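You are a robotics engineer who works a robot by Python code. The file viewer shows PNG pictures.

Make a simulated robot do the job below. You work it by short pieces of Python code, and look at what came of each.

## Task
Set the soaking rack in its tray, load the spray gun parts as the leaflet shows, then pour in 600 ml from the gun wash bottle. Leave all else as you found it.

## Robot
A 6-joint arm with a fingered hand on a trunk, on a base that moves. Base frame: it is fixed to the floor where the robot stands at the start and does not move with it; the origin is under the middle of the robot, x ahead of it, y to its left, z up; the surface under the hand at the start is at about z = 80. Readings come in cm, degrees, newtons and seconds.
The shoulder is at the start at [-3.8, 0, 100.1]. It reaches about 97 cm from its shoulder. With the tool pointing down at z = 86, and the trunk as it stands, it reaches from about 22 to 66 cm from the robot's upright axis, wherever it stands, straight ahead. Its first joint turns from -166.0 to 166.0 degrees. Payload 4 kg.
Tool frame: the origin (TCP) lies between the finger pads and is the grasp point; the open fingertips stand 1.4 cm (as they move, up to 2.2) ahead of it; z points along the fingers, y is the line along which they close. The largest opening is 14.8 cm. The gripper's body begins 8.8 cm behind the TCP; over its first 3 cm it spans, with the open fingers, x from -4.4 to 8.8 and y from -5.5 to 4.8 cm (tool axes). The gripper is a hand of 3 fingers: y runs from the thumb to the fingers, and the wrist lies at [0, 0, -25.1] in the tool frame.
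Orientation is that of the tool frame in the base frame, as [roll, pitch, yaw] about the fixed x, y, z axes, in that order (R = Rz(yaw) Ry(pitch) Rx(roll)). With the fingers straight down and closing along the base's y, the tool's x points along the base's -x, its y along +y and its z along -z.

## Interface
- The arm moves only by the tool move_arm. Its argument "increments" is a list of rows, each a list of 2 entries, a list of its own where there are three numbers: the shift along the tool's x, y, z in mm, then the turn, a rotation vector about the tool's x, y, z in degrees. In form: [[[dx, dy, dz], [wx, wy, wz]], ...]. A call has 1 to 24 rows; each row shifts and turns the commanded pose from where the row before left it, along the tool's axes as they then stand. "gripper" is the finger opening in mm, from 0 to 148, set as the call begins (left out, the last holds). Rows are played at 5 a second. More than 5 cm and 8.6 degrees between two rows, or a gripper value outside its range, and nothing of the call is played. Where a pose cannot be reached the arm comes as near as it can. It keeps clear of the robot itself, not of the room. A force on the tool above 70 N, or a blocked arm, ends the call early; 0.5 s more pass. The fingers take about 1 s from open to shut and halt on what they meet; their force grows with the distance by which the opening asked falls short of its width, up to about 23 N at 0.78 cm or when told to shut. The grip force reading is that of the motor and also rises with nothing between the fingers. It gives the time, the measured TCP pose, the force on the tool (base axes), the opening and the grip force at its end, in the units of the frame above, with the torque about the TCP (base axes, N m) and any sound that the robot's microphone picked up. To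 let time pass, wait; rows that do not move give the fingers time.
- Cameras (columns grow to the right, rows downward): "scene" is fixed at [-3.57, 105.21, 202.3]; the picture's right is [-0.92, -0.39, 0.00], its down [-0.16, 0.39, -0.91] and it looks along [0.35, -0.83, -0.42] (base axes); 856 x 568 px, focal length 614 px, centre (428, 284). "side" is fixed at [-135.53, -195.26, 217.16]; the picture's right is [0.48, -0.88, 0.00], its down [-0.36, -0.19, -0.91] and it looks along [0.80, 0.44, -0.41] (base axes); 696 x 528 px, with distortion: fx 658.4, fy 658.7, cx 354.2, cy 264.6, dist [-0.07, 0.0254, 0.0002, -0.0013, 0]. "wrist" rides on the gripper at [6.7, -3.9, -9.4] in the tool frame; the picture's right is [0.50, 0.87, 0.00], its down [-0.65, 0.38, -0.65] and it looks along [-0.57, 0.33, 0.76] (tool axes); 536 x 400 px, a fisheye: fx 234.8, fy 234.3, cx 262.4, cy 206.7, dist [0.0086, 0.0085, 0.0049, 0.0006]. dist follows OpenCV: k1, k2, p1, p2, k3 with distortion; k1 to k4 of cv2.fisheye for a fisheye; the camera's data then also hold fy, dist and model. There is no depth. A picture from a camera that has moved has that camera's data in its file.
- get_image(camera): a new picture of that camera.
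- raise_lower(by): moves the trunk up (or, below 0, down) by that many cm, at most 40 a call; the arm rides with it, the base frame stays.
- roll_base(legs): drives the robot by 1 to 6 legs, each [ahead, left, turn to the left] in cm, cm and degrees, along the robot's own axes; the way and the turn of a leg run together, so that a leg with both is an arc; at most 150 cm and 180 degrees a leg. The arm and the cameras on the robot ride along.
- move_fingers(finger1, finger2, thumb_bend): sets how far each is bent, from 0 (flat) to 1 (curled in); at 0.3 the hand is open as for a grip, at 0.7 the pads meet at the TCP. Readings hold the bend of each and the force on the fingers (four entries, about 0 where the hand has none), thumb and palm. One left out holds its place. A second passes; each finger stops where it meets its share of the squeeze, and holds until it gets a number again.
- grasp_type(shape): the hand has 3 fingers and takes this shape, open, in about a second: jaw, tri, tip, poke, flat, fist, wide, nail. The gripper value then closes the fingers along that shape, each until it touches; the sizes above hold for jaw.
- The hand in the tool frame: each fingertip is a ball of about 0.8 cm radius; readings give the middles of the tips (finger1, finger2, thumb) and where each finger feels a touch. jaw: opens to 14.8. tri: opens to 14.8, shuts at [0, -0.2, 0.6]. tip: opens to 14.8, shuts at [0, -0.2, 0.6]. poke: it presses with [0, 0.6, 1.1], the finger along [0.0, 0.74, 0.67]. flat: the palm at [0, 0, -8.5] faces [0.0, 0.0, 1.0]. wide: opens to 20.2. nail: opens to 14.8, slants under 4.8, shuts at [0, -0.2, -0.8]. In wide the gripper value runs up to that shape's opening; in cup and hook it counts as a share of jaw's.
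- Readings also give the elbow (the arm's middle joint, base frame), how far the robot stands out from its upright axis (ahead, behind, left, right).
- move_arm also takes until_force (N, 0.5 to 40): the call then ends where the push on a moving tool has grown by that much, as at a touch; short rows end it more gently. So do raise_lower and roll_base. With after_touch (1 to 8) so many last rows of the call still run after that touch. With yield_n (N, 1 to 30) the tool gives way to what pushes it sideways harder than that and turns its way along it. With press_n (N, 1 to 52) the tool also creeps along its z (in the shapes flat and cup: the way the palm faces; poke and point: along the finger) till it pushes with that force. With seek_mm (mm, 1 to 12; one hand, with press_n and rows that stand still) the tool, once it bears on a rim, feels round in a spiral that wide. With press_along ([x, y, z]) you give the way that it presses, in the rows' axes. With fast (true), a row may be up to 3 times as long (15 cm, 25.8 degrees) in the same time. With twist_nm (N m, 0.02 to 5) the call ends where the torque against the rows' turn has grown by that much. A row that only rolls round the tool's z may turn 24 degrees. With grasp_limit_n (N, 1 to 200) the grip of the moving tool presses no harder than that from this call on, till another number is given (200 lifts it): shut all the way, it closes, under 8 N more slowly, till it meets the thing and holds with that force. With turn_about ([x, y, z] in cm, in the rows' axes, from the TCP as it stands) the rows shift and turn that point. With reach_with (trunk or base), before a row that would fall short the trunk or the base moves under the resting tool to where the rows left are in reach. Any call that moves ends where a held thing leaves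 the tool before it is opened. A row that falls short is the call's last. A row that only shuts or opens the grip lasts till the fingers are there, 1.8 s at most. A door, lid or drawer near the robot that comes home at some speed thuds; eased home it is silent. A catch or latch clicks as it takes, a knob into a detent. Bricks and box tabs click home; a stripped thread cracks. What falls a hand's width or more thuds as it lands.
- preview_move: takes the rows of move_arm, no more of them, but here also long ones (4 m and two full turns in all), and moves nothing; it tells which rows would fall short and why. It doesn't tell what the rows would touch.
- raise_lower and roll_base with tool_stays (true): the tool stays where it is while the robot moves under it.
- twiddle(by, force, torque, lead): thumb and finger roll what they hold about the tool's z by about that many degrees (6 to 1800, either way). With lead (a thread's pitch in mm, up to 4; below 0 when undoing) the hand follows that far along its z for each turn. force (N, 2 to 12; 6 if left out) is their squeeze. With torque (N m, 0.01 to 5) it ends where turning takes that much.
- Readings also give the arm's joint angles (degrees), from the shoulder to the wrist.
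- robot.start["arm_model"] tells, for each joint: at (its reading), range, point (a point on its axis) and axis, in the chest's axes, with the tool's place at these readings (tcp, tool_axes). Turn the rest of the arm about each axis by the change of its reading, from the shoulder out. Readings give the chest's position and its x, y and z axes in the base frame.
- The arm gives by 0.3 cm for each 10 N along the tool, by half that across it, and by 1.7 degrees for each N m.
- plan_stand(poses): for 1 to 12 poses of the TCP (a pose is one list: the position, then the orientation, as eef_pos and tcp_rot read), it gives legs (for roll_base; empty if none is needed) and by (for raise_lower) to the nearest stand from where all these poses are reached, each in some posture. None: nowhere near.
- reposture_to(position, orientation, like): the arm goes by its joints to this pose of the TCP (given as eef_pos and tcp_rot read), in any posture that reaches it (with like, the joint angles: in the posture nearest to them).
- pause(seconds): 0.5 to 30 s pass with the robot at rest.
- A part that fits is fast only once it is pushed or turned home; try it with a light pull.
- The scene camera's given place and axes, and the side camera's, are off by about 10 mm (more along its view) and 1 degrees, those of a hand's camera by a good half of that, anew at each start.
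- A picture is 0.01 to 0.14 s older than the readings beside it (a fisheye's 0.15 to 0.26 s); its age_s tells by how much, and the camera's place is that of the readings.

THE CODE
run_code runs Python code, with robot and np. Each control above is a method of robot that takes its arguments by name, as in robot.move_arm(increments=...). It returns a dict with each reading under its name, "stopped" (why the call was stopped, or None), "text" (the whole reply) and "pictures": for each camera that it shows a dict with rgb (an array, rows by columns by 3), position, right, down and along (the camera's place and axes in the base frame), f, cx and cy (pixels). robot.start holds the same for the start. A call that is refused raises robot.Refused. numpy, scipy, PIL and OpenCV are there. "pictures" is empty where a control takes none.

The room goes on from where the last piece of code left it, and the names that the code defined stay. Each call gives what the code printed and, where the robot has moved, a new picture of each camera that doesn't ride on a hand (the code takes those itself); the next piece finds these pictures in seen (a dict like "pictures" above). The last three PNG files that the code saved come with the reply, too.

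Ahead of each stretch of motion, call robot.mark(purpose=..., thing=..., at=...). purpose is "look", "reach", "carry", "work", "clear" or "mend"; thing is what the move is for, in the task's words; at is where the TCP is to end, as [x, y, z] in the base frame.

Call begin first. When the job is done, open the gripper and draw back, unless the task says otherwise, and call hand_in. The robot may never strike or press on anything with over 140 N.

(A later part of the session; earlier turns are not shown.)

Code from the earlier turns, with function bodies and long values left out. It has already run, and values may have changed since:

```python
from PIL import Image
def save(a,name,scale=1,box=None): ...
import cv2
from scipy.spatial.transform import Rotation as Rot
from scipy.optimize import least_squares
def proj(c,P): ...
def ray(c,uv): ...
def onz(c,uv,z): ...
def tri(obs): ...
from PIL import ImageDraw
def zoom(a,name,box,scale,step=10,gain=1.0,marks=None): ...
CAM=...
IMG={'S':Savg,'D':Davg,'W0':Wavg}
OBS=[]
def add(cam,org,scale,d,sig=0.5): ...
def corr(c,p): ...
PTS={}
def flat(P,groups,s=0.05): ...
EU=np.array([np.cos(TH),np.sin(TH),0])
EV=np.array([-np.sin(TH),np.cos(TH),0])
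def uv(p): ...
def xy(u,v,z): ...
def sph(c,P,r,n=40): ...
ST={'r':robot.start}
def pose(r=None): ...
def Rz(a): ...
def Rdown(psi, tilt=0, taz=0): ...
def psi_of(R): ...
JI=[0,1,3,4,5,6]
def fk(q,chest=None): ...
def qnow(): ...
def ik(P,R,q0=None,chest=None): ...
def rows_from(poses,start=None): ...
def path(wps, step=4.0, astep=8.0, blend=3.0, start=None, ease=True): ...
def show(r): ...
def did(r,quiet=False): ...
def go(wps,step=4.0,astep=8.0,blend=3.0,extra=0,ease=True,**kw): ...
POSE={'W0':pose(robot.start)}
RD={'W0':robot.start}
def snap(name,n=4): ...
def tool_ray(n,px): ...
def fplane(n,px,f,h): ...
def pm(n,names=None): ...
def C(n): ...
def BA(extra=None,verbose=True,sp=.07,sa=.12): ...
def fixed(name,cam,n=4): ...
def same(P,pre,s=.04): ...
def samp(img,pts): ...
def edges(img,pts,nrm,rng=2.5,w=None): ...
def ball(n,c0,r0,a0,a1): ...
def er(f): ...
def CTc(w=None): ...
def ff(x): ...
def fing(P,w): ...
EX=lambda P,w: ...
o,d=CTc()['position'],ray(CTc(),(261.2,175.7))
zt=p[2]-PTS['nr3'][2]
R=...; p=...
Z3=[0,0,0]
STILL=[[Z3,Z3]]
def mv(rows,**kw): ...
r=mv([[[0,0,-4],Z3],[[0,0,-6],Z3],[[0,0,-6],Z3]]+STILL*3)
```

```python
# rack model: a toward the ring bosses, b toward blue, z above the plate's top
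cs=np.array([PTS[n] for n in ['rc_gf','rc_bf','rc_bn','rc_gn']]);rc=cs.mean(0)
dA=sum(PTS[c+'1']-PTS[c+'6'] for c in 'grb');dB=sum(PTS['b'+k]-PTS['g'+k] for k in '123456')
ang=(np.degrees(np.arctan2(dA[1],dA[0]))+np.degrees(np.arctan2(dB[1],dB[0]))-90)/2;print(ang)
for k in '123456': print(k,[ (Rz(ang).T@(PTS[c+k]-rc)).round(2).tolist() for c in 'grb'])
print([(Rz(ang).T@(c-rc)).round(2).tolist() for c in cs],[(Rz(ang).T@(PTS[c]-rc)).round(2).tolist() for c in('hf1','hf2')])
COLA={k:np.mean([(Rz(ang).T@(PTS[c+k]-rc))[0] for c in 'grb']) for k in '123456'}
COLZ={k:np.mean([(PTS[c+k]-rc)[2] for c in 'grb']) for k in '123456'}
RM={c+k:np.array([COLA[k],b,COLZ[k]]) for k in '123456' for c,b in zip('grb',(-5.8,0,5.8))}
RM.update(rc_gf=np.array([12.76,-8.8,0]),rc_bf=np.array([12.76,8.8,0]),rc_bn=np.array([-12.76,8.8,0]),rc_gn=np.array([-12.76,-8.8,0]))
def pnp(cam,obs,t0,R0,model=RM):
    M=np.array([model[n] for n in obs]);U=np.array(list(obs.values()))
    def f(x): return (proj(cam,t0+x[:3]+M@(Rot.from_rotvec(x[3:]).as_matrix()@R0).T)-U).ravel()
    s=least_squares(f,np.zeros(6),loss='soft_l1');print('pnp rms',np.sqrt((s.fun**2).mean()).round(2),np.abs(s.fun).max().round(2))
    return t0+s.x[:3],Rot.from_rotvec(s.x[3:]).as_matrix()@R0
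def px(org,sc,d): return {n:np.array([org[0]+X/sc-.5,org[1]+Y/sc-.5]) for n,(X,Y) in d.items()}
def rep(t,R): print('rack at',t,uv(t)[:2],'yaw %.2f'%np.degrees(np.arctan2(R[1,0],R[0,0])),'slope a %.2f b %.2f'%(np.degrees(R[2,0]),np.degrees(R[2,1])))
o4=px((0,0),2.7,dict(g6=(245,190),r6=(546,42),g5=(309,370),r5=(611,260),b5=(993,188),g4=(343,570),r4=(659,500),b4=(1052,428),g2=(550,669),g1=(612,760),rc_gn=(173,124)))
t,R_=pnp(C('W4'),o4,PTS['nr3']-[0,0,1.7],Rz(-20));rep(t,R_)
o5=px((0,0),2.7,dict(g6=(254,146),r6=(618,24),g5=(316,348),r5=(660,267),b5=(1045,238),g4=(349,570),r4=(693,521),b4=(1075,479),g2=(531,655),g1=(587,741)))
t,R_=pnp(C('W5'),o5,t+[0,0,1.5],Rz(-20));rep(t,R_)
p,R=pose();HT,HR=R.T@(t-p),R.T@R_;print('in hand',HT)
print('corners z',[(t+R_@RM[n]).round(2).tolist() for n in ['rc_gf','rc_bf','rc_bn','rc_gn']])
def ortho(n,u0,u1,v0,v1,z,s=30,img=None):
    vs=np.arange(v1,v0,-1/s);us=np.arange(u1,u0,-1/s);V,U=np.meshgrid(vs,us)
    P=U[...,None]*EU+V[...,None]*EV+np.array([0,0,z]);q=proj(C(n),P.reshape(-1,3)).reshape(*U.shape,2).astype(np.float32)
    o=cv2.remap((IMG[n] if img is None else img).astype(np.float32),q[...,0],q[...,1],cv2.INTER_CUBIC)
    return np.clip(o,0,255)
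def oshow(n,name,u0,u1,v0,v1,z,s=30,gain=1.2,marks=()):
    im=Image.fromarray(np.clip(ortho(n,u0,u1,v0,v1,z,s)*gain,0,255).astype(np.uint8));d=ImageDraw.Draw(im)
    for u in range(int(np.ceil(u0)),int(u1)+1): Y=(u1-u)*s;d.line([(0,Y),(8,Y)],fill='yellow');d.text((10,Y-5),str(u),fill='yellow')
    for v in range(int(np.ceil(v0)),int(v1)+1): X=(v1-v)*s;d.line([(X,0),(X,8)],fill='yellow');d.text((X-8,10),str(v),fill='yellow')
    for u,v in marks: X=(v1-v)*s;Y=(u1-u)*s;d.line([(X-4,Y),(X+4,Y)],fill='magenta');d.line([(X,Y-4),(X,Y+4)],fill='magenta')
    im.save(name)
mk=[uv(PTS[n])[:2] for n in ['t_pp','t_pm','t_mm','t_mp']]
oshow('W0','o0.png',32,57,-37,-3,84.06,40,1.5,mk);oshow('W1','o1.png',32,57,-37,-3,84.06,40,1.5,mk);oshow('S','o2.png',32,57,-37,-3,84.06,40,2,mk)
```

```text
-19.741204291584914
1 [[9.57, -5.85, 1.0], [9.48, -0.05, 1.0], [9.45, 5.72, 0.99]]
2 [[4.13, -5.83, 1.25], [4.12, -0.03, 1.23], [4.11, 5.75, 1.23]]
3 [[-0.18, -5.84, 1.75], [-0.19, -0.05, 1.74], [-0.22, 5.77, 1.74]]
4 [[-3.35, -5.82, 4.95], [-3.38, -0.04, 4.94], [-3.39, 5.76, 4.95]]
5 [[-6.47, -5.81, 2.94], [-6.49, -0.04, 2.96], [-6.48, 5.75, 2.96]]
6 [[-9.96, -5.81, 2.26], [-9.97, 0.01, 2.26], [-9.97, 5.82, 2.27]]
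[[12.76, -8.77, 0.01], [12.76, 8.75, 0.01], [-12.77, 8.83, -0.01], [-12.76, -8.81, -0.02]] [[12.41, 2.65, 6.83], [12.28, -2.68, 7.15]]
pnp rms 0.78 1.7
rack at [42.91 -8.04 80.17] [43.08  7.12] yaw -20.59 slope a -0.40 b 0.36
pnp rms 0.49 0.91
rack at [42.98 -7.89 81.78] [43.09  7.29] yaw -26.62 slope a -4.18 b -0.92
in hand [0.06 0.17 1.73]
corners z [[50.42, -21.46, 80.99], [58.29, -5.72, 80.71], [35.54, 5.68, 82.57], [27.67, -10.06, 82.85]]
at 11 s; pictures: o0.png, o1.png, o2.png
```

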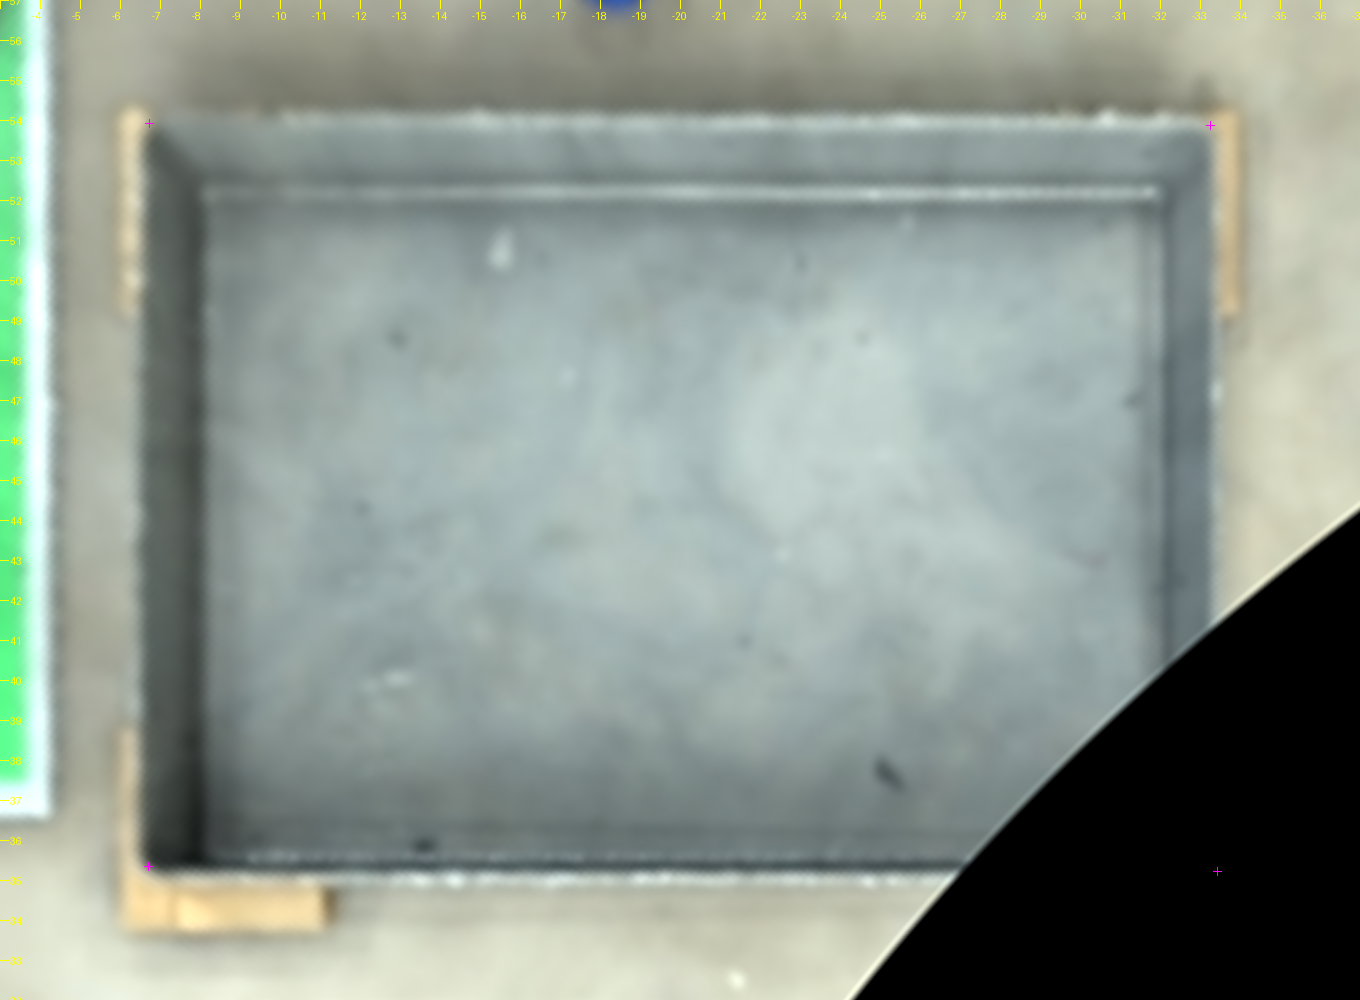

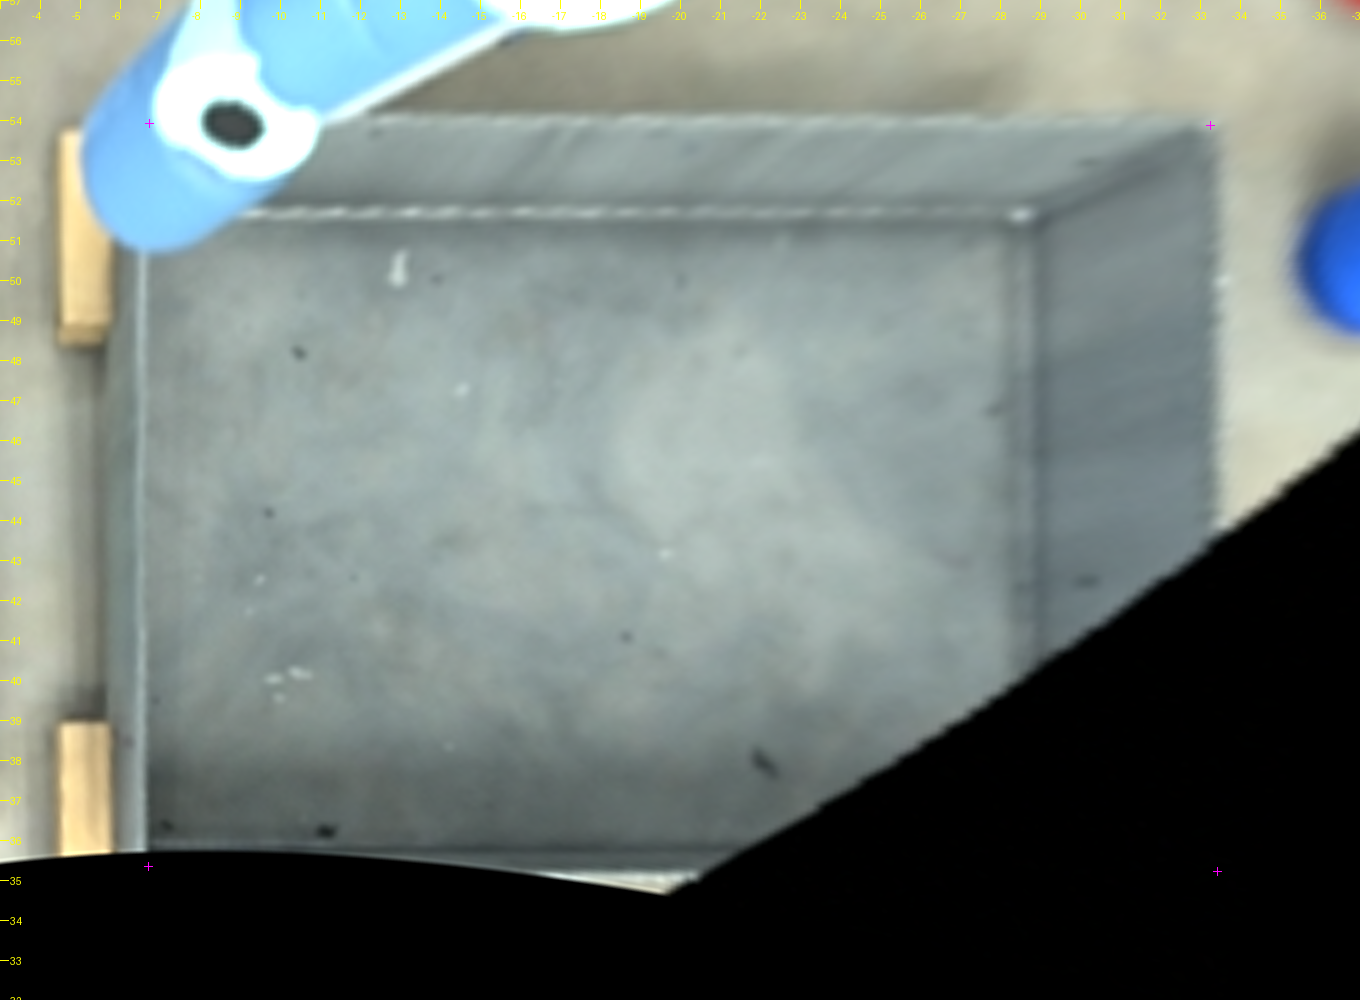

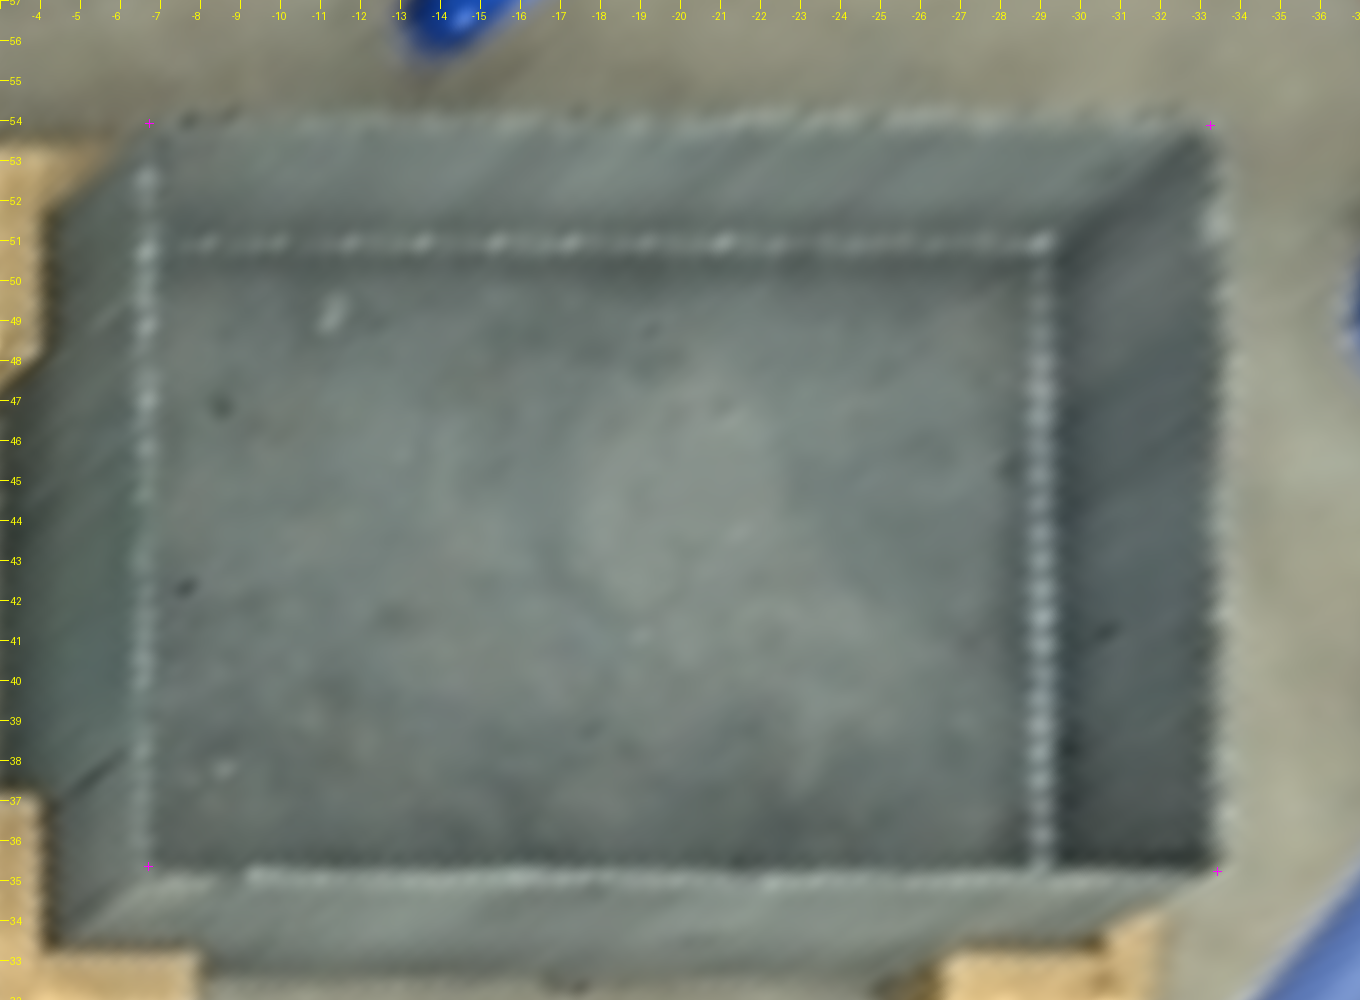

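```python
TRAYC=xy(44.58,-20.0,0);TRYAW=69.9
def hand_for(t,R_): Rh=R_@HR.T; return t-Rh@HT,Rh
P1,R1=hand_for(TRAYC+[0,0,85.8],Rz(TRYAW));P2,R2=hand_for(TRAYC+[0,0,80.5],Rz(TRYAW))
print(psi_of(R1),ik(P1,R1,np.array([42,20,95,10,50,-165.])),ik(P2,R2,np.array([42,20,95,10,50,-165.])))
P0,R0=hand_for(t+[0,0,5.0],Rz(-24))
PM,RMid=hand_for(TRAYC+[0,0,86.8],Rz(TRYAW))
rows=rows_from(path([(P0,R0),(PM,RMid),(P1,R1)],step=2.5,astep=6.5,blend=2));print(len(rows))
print(robot.preview_move(increments=rows+rows_from([(P2,R2)],(P1,R1)))['text'] if len(rows)<24 else '')
```

```text
241.6291423281766 (array([  45.7 ,   23.44,   94.77,   13.93,   57.3 , -174.91]), np.float64(7.061556750450839e-07)) (array([  44.87,   27.86,   97.07,   15.09,   50.62, -176.14]), np.float64(7.842394877729915e-07))
18
would fall short: row 18, 19 (row 18: joint 6 at its end (1 is at the shoulder); short by 1.1 cm and 1.0 degrees; the last pose is in reach with the trunk moved by 5.0 cm; with reach_with the robot looks for a place from which the rows are in reach)
fingertips at the last pose, as now bent (base frame): [[33.5, -34.1, 81.7], [35.7, -33.1, 81.9], [35.7, -35.2, 81.7]]
at 11 s; pictures: scene, side
```

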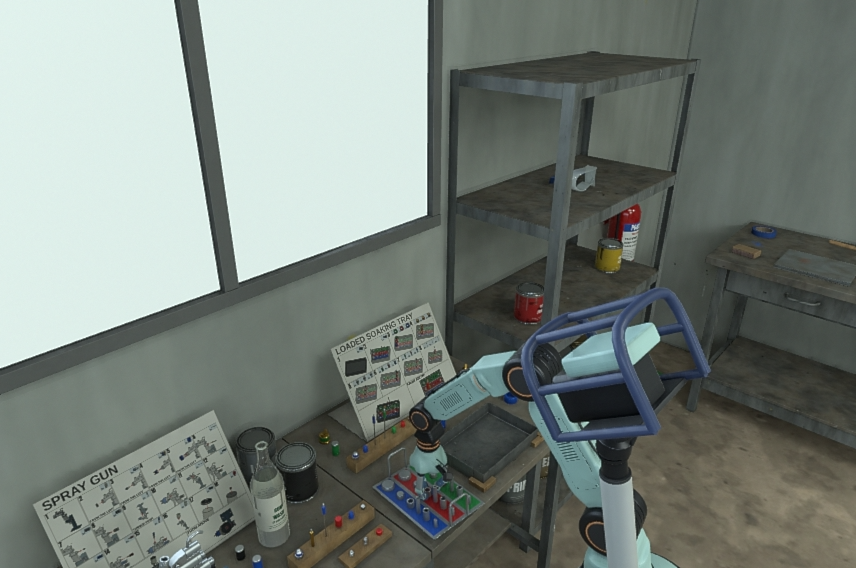

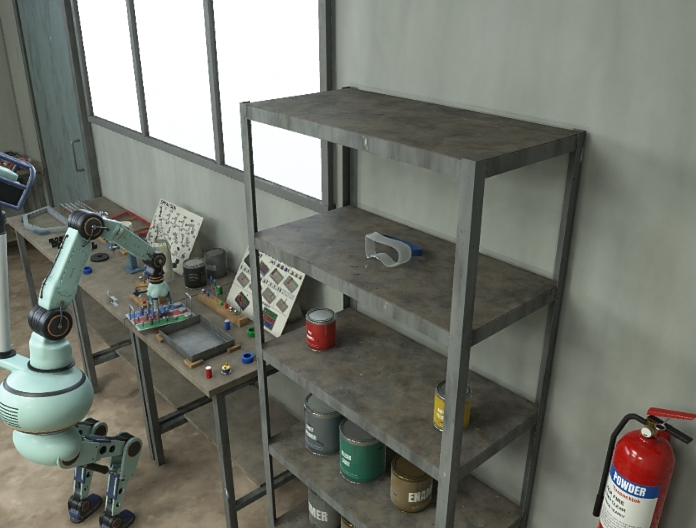

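```python
def pv(wps,start=None):
    rows=rows_from(wps,start);t=robot.preview_move(increments=rows)['text'].split('\n')[0];return t
for x in (24,22,20,18):
    for z in (82,101):
        print(x,z,[pv([(np.array([30,-5,92.]),Rdown(psi)),(np.array([x,-2,z]),Rdown(psi))])[:110] for psi in (180,90)])
for x in (65,66,67,68):
    print(x,[pv([(np.array([55,0,92.]),Rdown(180)),(np.array([x,0,z]),Rdown(180))])[:120] for z in (82,88)])
print('legs',uv(onz(C('D'),(553/3.5,150+1103/3.5),0)),uv(onz(C('D'),(575/3.5,150+1100/3.5),0)),uv(onz(C('D'),(760/3.5,150+862/3.5),77)))
for n,(X,Y) in dict(kneeR=(470,1040),kneeL=(350,980),footR=(470,1280),footL=(355,1222),hull=(328,860),hullc=(160,860)).items():
    d=ray(C('D'),(X/3.5,150+Y/3.5));o=C('D')['position'];print(n,[(o+d*(y-o[1])/d[1]).round(1).tolist() for y in ((-14,-17) if n[-1]=='R' else (7,11) if n[-1]=='L' else (0,-16))])
print(ST['r']['stands out'])
```

```text
24 82 ['every row is in reach', 'every row is in reach']
24 101 ['every row is in reach', 'every row is in reach']
22 82 ['would fall short: row 2 (row 2: joint 3 at its end (1 is at the shoulder); short by 1.3 cm and 0.0 degrees; th', 'would fall short: row 2 (row 2: joint 3 at its end (1 is at the shoulder); short by 1.2 cm and 0.0 degrees; th']
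22 101 ['every row is in reach', 'every row is in reach']
20 82 ['would fall short: row 2 (row 2: joint 3 at its end (1 is at the shoulder); short by 3.5 cm and 0.0 degrees; th', 'would fall short: row 2 (row 2: joint 3 at its end (1 is at the shoulder); short by 3.4 cm and 0.0 degrees; th']
20 101 ['every row is in reach', 'every row is in reach']
18 82 ['would fall short: row 2 (row 2: joint 3 at its end (1 is at the shoulder); short by 5.2 cm and 0.0 degrees; th', 'would fall short: row 2 (row 2: joint 3 at its end (1 is at the shoulder); short by 5.2 cm and 0.0 degrees; th']
18 101 ['every row is in reach', 'every row is in reach']
65 ['every row is in reach', 'every row is in reach']
66 ['every row is in reach', 'every row is in reach']
67 ['every row is in reach', 'every row is in reach']
68 ['every row is in reach', 'would fall short: row 2 (row 2: the arm is stretched; short by 0.7 cm and 0.0 degrees; the last pose is in reach with th']
legs [33.96 14.88  0.  ] [36.52 13.42  0.  ] [ 33.46 -53.05  77.  ]
kneeR [[12.0, -14.0, 35.9], [9.6, -17.0, 38.9]]
kneeL [[12.9, 7.0, 36.2], [15.8, 11.0, 32.6]]
footR [[5.3, -14.0, 3.4], [3.0, -17.0, 6.9]]
footL [[6.2, 7.0, 2.3], [8.9, 11.0, -1.9]]
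hull [[8.2, 0.0, 59.5], [-3.5, -16.0, 72.4]]
hullc [[-12.2, 0.0, 72.3], [-22.3, -16.0, 84.2]]
[48.1, 31.5, 35.9, 26.0]
at 11 s; pictures: scene, side
```

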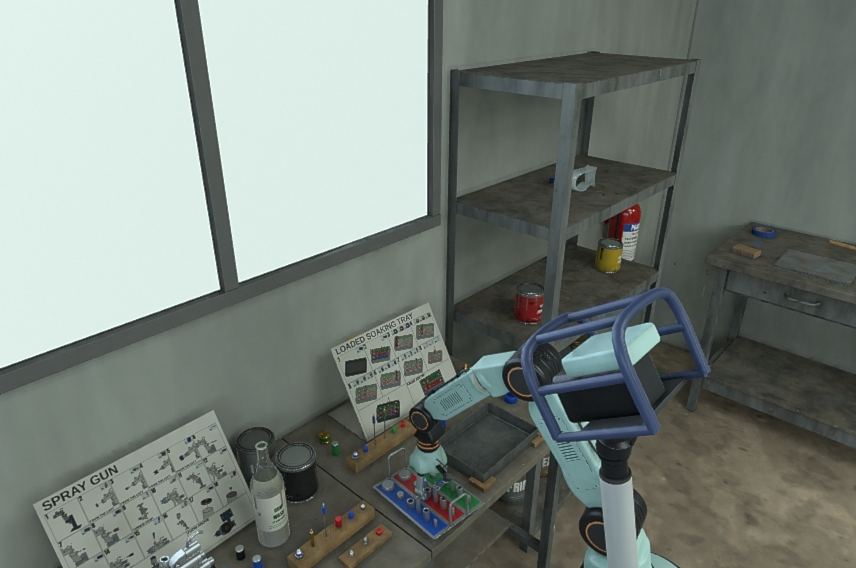

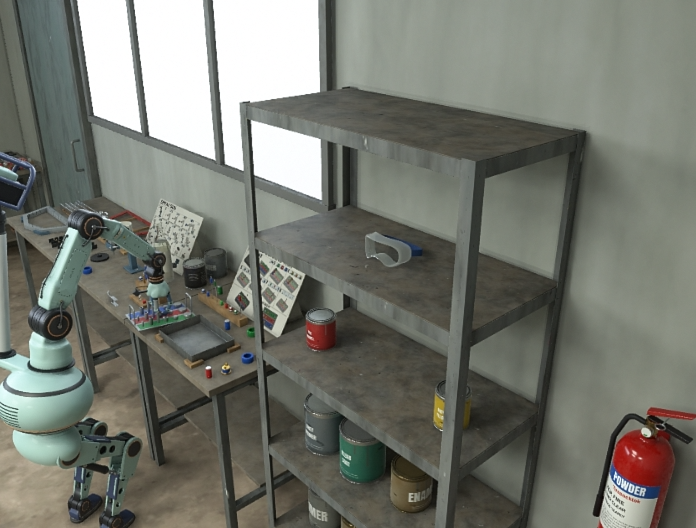

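```python
for x in (69,70,71,72,74,76):
    print(x,[pv([(np.array([55,0,92.]),Rdown(180)),(np.array([x,0,z]),Rdown(180))])[50:230] for z in (82,87)])
```

```text
69 ['ed; short by 1.0 cm and 0.0 degrees; the last pose is in reach with the trunk moved by 10.0 cm; with reach_with the robot looks for a place from which the rows are in reach)', 'ed; short by 1.8 cm and 0.0 degrees; the last pose is in reach with the trunk moved by 10.0 cm; with reach_with the robot looks for a place from which the rows are in reach)']
70 ['ed; short by 2.2 cm and 0.0 degrees; the last pose is in reach with the trunk moved by 15.0 cm; with reach_with the robot looks for a place from which the rows are in reach)', 'ed; short by 2.7 cm and 0.0 degrees; the last pose is in reach with the trunk moved by 15.0 cm; with reach_with the robot looks for a place from which the rows are in reach)']
71 ['ed; short by 3.5 cm and 0.0 degrees; no clear posture reaches the last pose from here; it does with the base 10.0 cm ahead and 0.0 to the left; it does with the tool turned by [8.0', 'ed; short by 3.9 cm and 0.0 degrees; no clear posture reaches the last pose from here; it does with the base 10.0 cm ahead and 0.0 to the left; it does with the tool turned by [8.0']
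72 ['ed; short by 4.7 cm and 0.0 degrees; no clear posture reaches the last pose from here; it does with the base 10.0 cm ahead and 0.0 to the left; it does with the tool turned by [8.0', 'ed; short by 4.9 cm and 0.0 degrees; no clear posture reaches the last pose from here; it does with the base 10.0 cm ahead and 0.0 to the left; it does with the tool turned by [8.0']
74 ['ed; short by 6.9 cm and 0.0 degrees; no clear posture reaches the last pose from here; it does with the base 10.0 cm ahead and 0.0 to the left and the trunk moved by 15.0; it does ', 'ed; short by 7.0 cm and 0.0 degrees; no clear posture reaches the last pose from here; it does with the base 10.0 cm ahead and 0.0 to the left and the trunk moved by 15.0; it does ']
76 ['ed; short by 9.2 cm and 0.0 degrees; no clear posture reaches the last pose from here; it does with the base 20.0 cm ahead and 0.0 to the left; with reach_with the robot looks for ', 'ed; short by 9.1 cm and 0.0 degrees; no clear posture reaches the last pose from here; it does with the base 20.0 cm ahead and 0.0 to the left; with reach_with the robot looks for ']
at 11 s; pictures: scene, side
```

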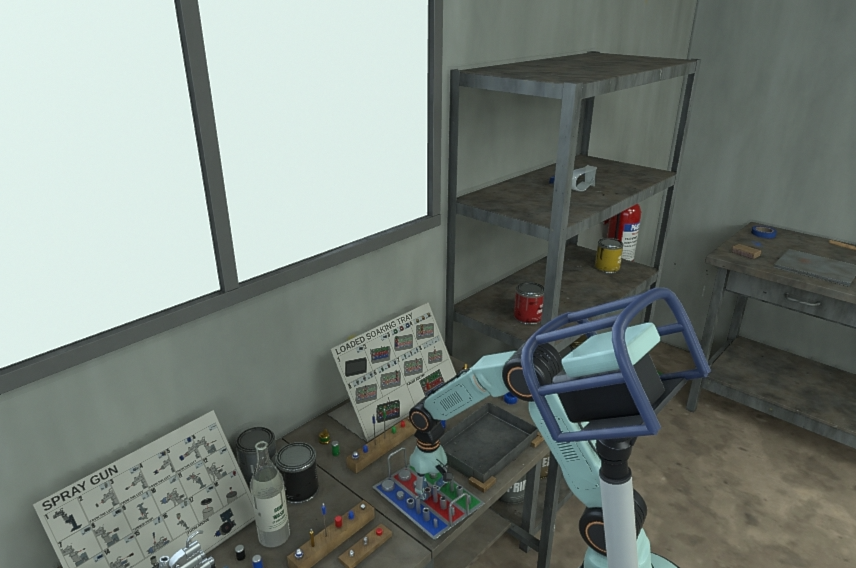

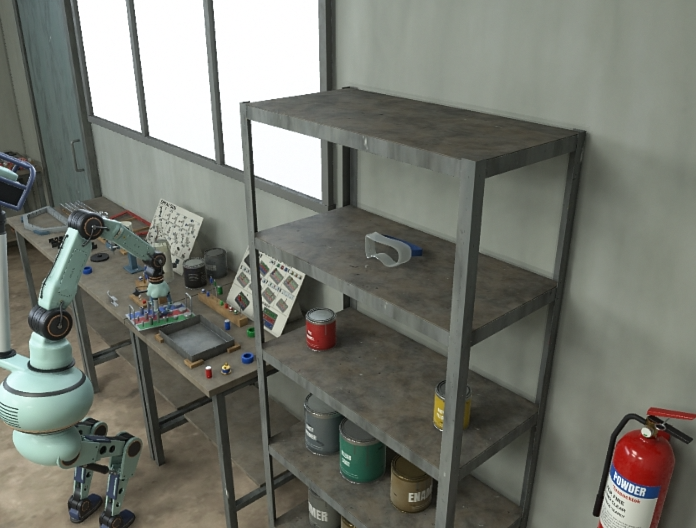

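```python
P0,R0=hand_for(t+[0,0,5.3],Rz(-22))
PM,RMid=hand_for(xy(31.6,-0.7,88.0),Rz(TRYAW))
print(ik(PM,RMid,np.array([20,10,120,5,40,-150.])))
r=go([(P0,R0),(PM,RMid)],step=2.2,astep=6.5,blend=2,extra=1)
print(r['fingertips'])
snap('W6');zoom(IMG['W6'],'w.png',(0,0,536,400),2.7,step=20)
```

```text
(array([  24.89,   -2.82,  127.76,   12.5 ,   46.66, -154.95]), np.float64(8.569363563377254e-07))
t 15.7 pos [ 29.48 -11.67  89.67] uv [31.69 -0.88] psi 241.2 zax [0.011, 0.076, -0.997] F [0.8, 0.4, -6.3] T [-0.08, 0.01, 0.0] w 1.29 gf 23.0 ff [23.8, 18.4, 0.0, 0.0, 20.5, 0.0] q [24.7, -2.7, 0.0, 127.7, 12.4, 46.6, -154.3] STOP: None
   > touch: [[1.11, 0.52, 0.69], [-0.54, 0.55, 0.48], [0.21, -0.77, 0.66]]
   > joints allow a turn about the tool's z of: [320.0, -10.0]
[[1.55, 0.79, 0.65], [-1.01, 0.79, 0.51], [0.05, -1.14, 0.55]]
at 16 s; pictures: scene, side, w.png
```

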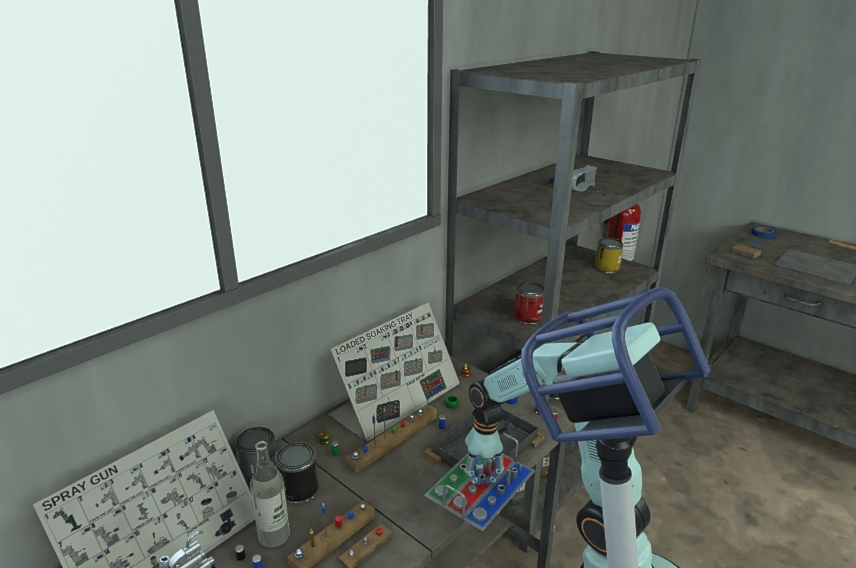

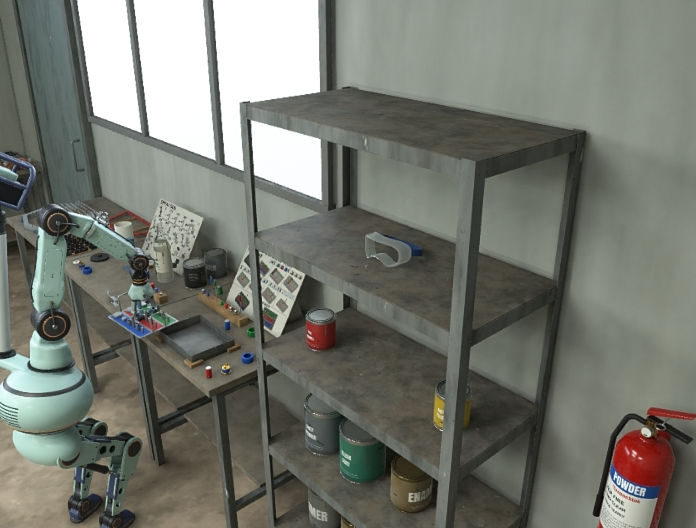

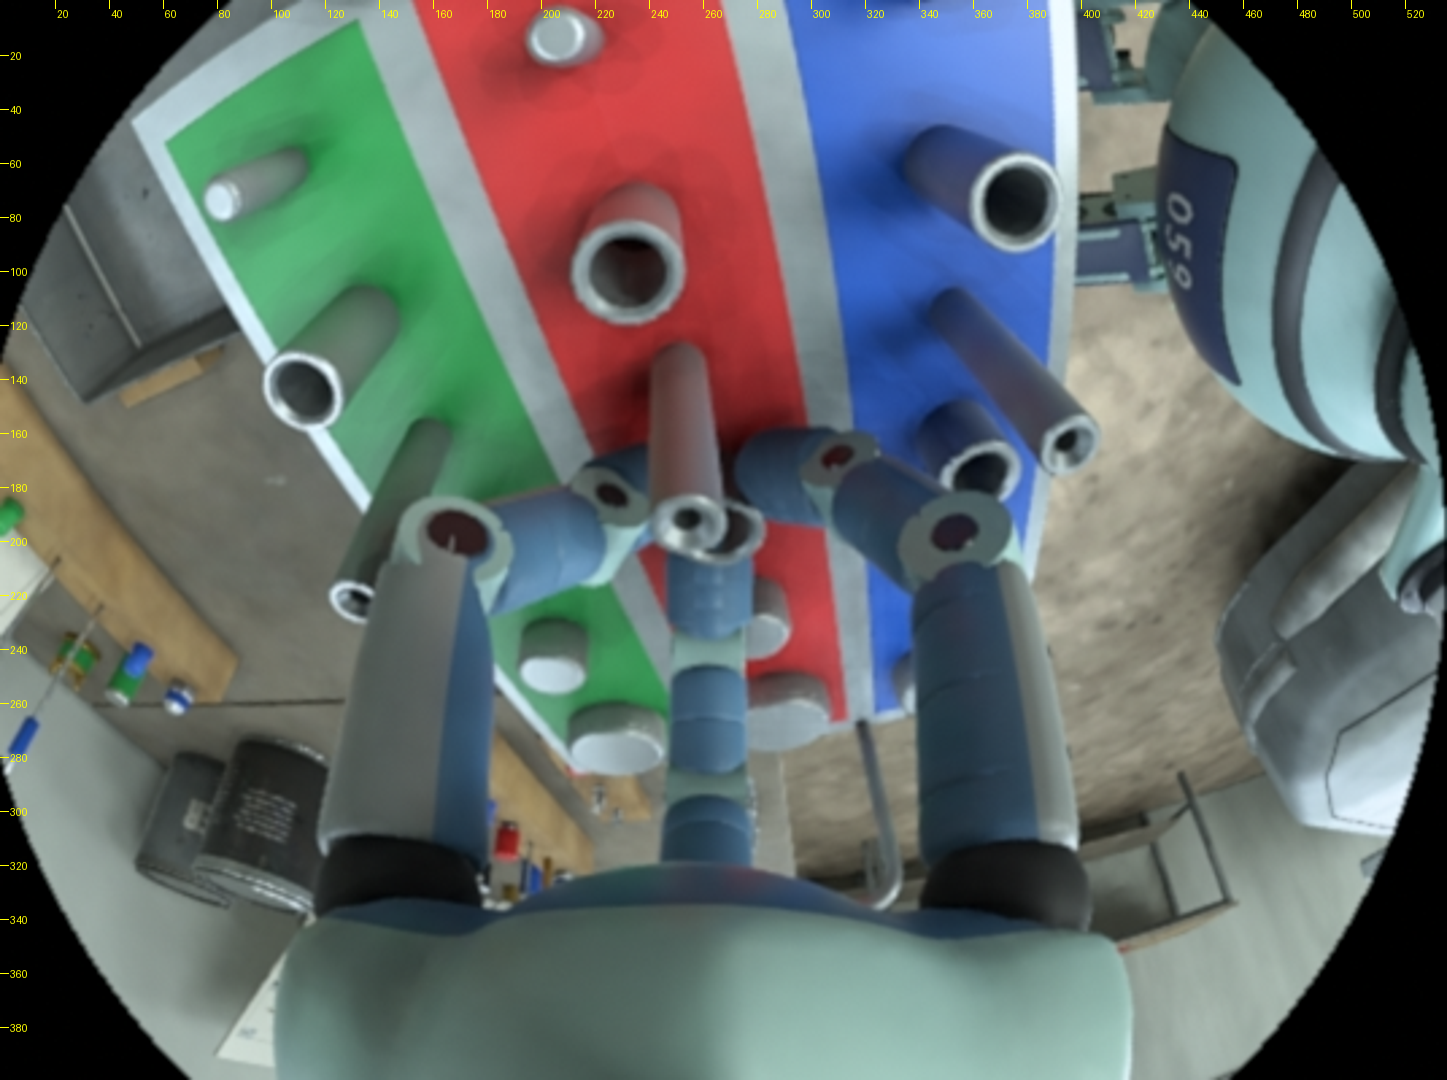

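```python
o=px((0,0),2.7,dict(g6=(222,201),r6=(558,38),g5=(303,391),r5=(628,272),b5=(1016,202),r4=(689,522),b4=(1069,443),g2=(553,673),g1=(616,750),rc_gn=(130,121)))
p,R=pose();t,R_=pnp(C('W6'),o,p+R@HT,R@HR);rep(t,R_)
print('in hand',R.T@(t-p))
cz=[(t+R_@RM[n])[2] for n in ['rc_gf','rc_bf','rc_bn','rc_gn']];print(np.round(cz,2))
if min(cz)>86:
    r=did(robot.roll_base(legs=[[5.7,-22.6,0]]));print(r['robot x, y, heading'],r['chest position'],r['fingertips'])
    snap('W7');zoom(IMG['W7'],'w.png',(0,0,536,400),2.7,step=20)
```

```text
pnp rms 0.42 1.07
rack at [ 29.41 -11.6   88.08] [31.61 -0.84] yaw 74.88 slope a 0.03 b -2.23
in hand [ 0.1  -0.    1.59]
[88.43 87.75 87.73 88.42]
t 18.9 pos [ 35.2  -34.27  89.8 ] uv [ 44.8  -20.16] psi 241.2 zax [0.011, 0.076, -0.997] F [0.8, 0.0, -7.0] T [-0.07, -0.01, -0.01] w 1.28 gf 22.9 ff [24.1, 18.8, 0.1, 0.0, 20.0, 0.0] q [24.7, -2.7, 0.0, 127.7, 12.4, 46.6, -154.3] STOP: None
   > touch: [[1.08, 0.63, 0.59], [-0.59, 0.64, 0.47], [0.25, -0.79, 0.61]]
[5.91, -22.47, 0.1] [-0.98, -22.39, 100.7] [[1.37, 0.81, 0.54], [-1.07, 0.67, 0.52], [0.05, -1.14, 0.55]]
at 19 s; pictures: scene, side, w.png
```

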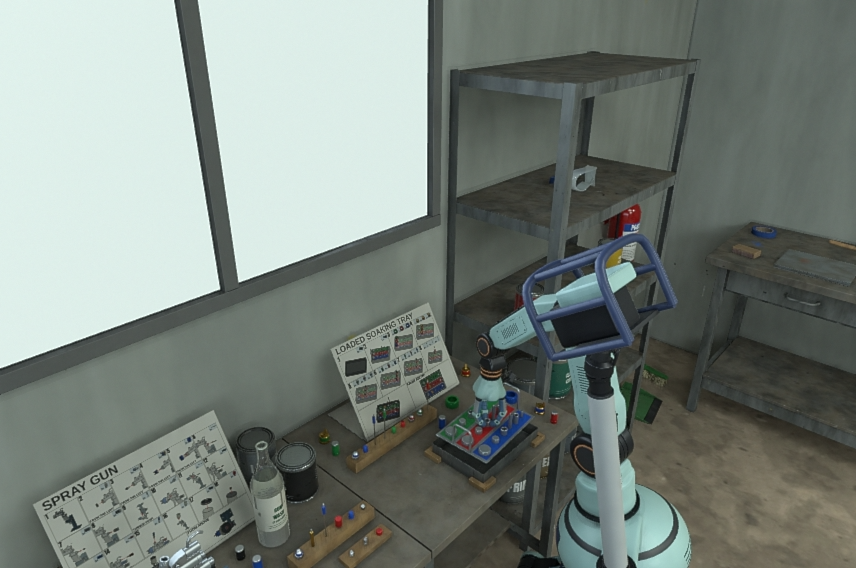

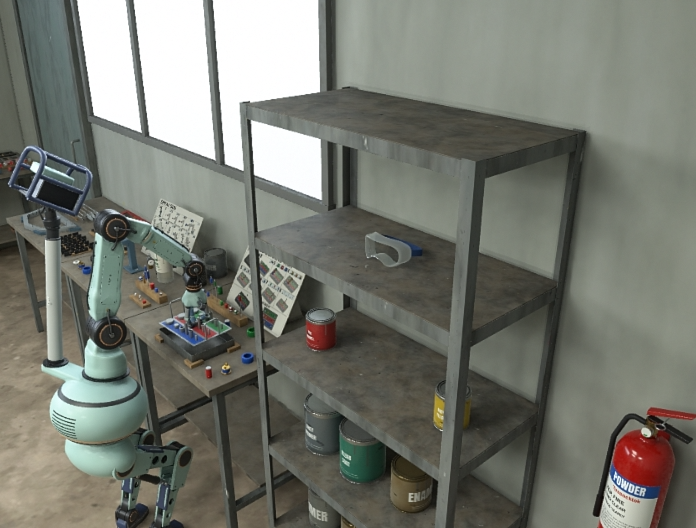

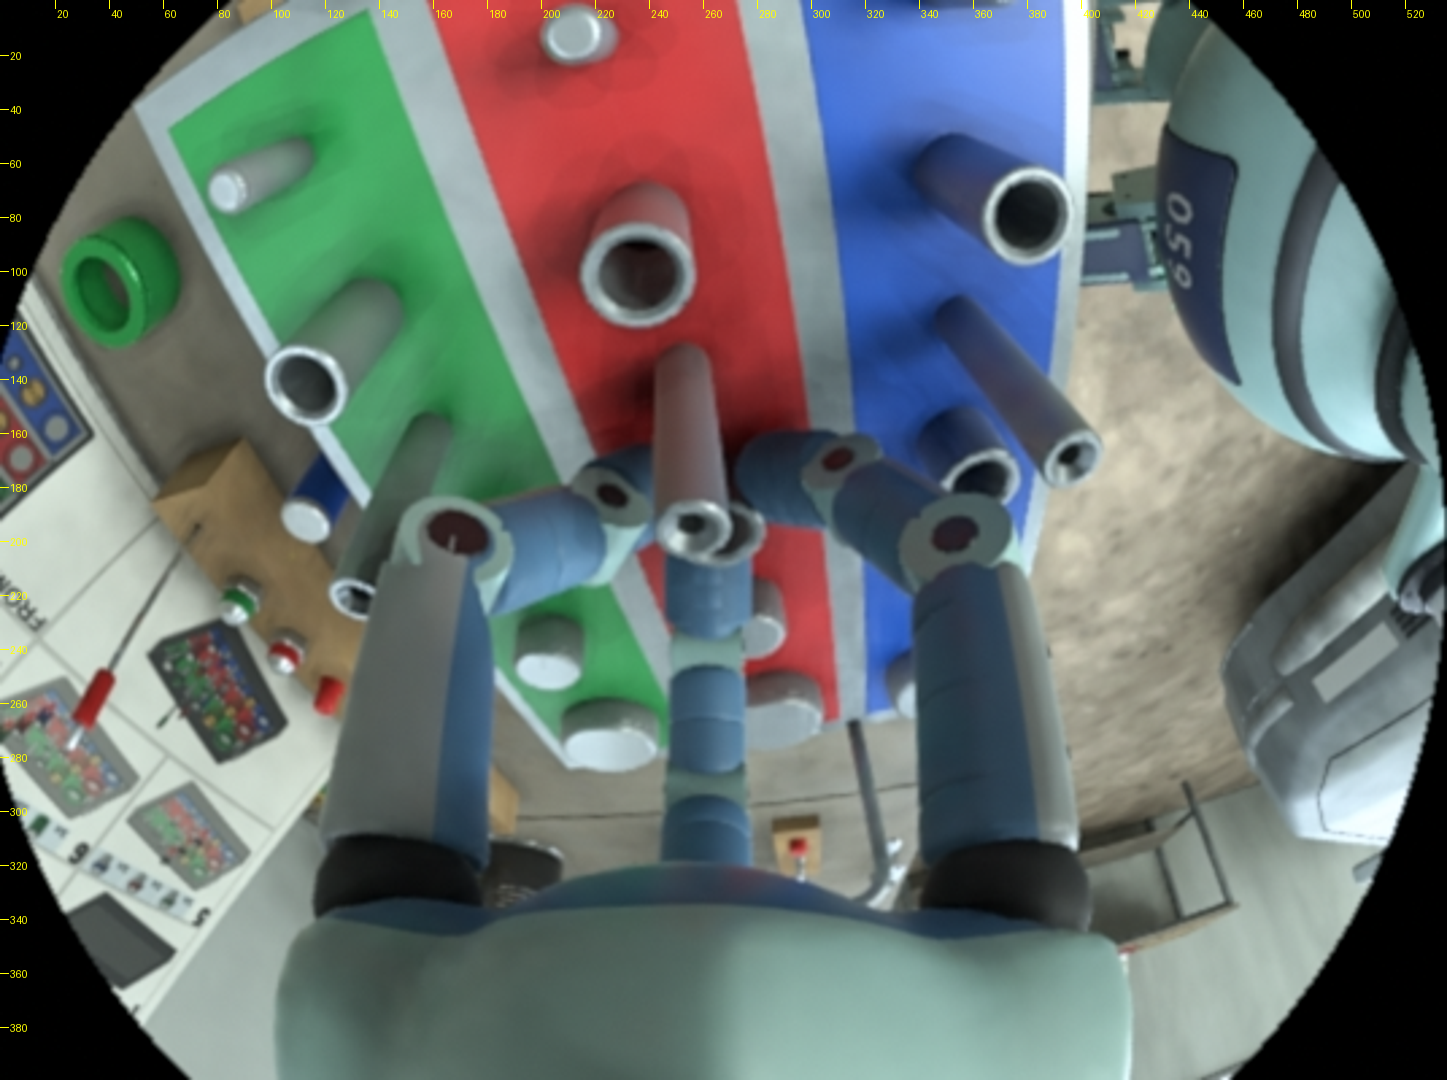

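```python
o=px((0,0),2.7,dict(g6=(227,191),r6=(573,34),g5=(305,385),r5=(638,275),b5=(1027,215),r4=(693,527),b4=(1073,457),g2=(549,669),g1=(609,747),rc_gn=(133,104),rc_gf=(567,768)))
p,R=pose();t,R_=pnp(C('W7'),o,p+R@HT,R@HR);rep(t,R_);HT,HR=R.T@(t-p),R.T@R_
for n,q in px((0,0),2.7,dict(ring_g=(98,288),knob_b=(306,520),needle_r=(94,699),noz_g=(238,603),noz_r=(285,654),valve_r=(330,696),o_red=(798,846))).items(): print(n,q-proj(C('W7'),PTS[n])[0])
P1,R1=hand_for(TRAYC+[0,0,85.2],Rz(TRYAW));PA,RA=hand_for(TRAYC+[0,0,86.6],Rz(TRYAW))
r=go([(PA,RA),(P1,R1)],step=1.0,astep=2,blend=.5,extra=3)
snap('W8');zoom(IMG['W8'],'w.png',(0,0,536,400),2.7,step=20)
fixed('S4','scene');fixed('D4','side')
p,R=pose();cs=[p+R@(HT+HR@RM[n]) for n in ['rc_gf','rc_bf','rc_bn','rc_gn']]
zoom(IMG['S4'],'s.png',(420,390,560,500),10,gain=1.5,marks=proj(C('S'),cs))
zoom(IMG['D4'],'d.png',(140,290,250,375),12,gain=1.3,marks=proj(C('D'),cs))
```

```text
pnp rms 0.44 1.06
rack at [ 35.23 -34.04  88.1 ] [ 44.75 -19.94] yaw 73.51 slope a -0.73 b -1.64
ring_g [-3.2   0.46]
knob_b [-1.76  1.33]
needle_r [-0.69  1.83]
noz_g [-1.88  1.94]
noz_r [-1.25  1.31]
valve_r [-0.35  0.82]
o_red [-0.36 -0.34]
t 21.0 pos [ 35.09 -34.25  86.85] uv [ 44.69 -20.18] psi 237.4 zax [-0.005, 0.096, -0.995] F [-0.5, 0.1, -5.8] T [-0.07, -0.01, 0.04] w 1.27 gf 22.7 ff [23.3, 17.9, 0.0, 0.1, 19.1, 0.1] q [25.0, 1.3, 0.0, 128.7, 14.4, 43.2, -153.0] STOP: None
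   > mean force: [0.08, -0.05, -6.24]
   > touch: [[1.03, 0.66, 0.63], [-0.56, 0.5, 0.62], [0.16, -0.8, 0.58]]
   > joints allow a turn about the tool's z of: [320.0, -20.0]
at 21 s; pictures: scene, side, w.png, s.png, d.png
```

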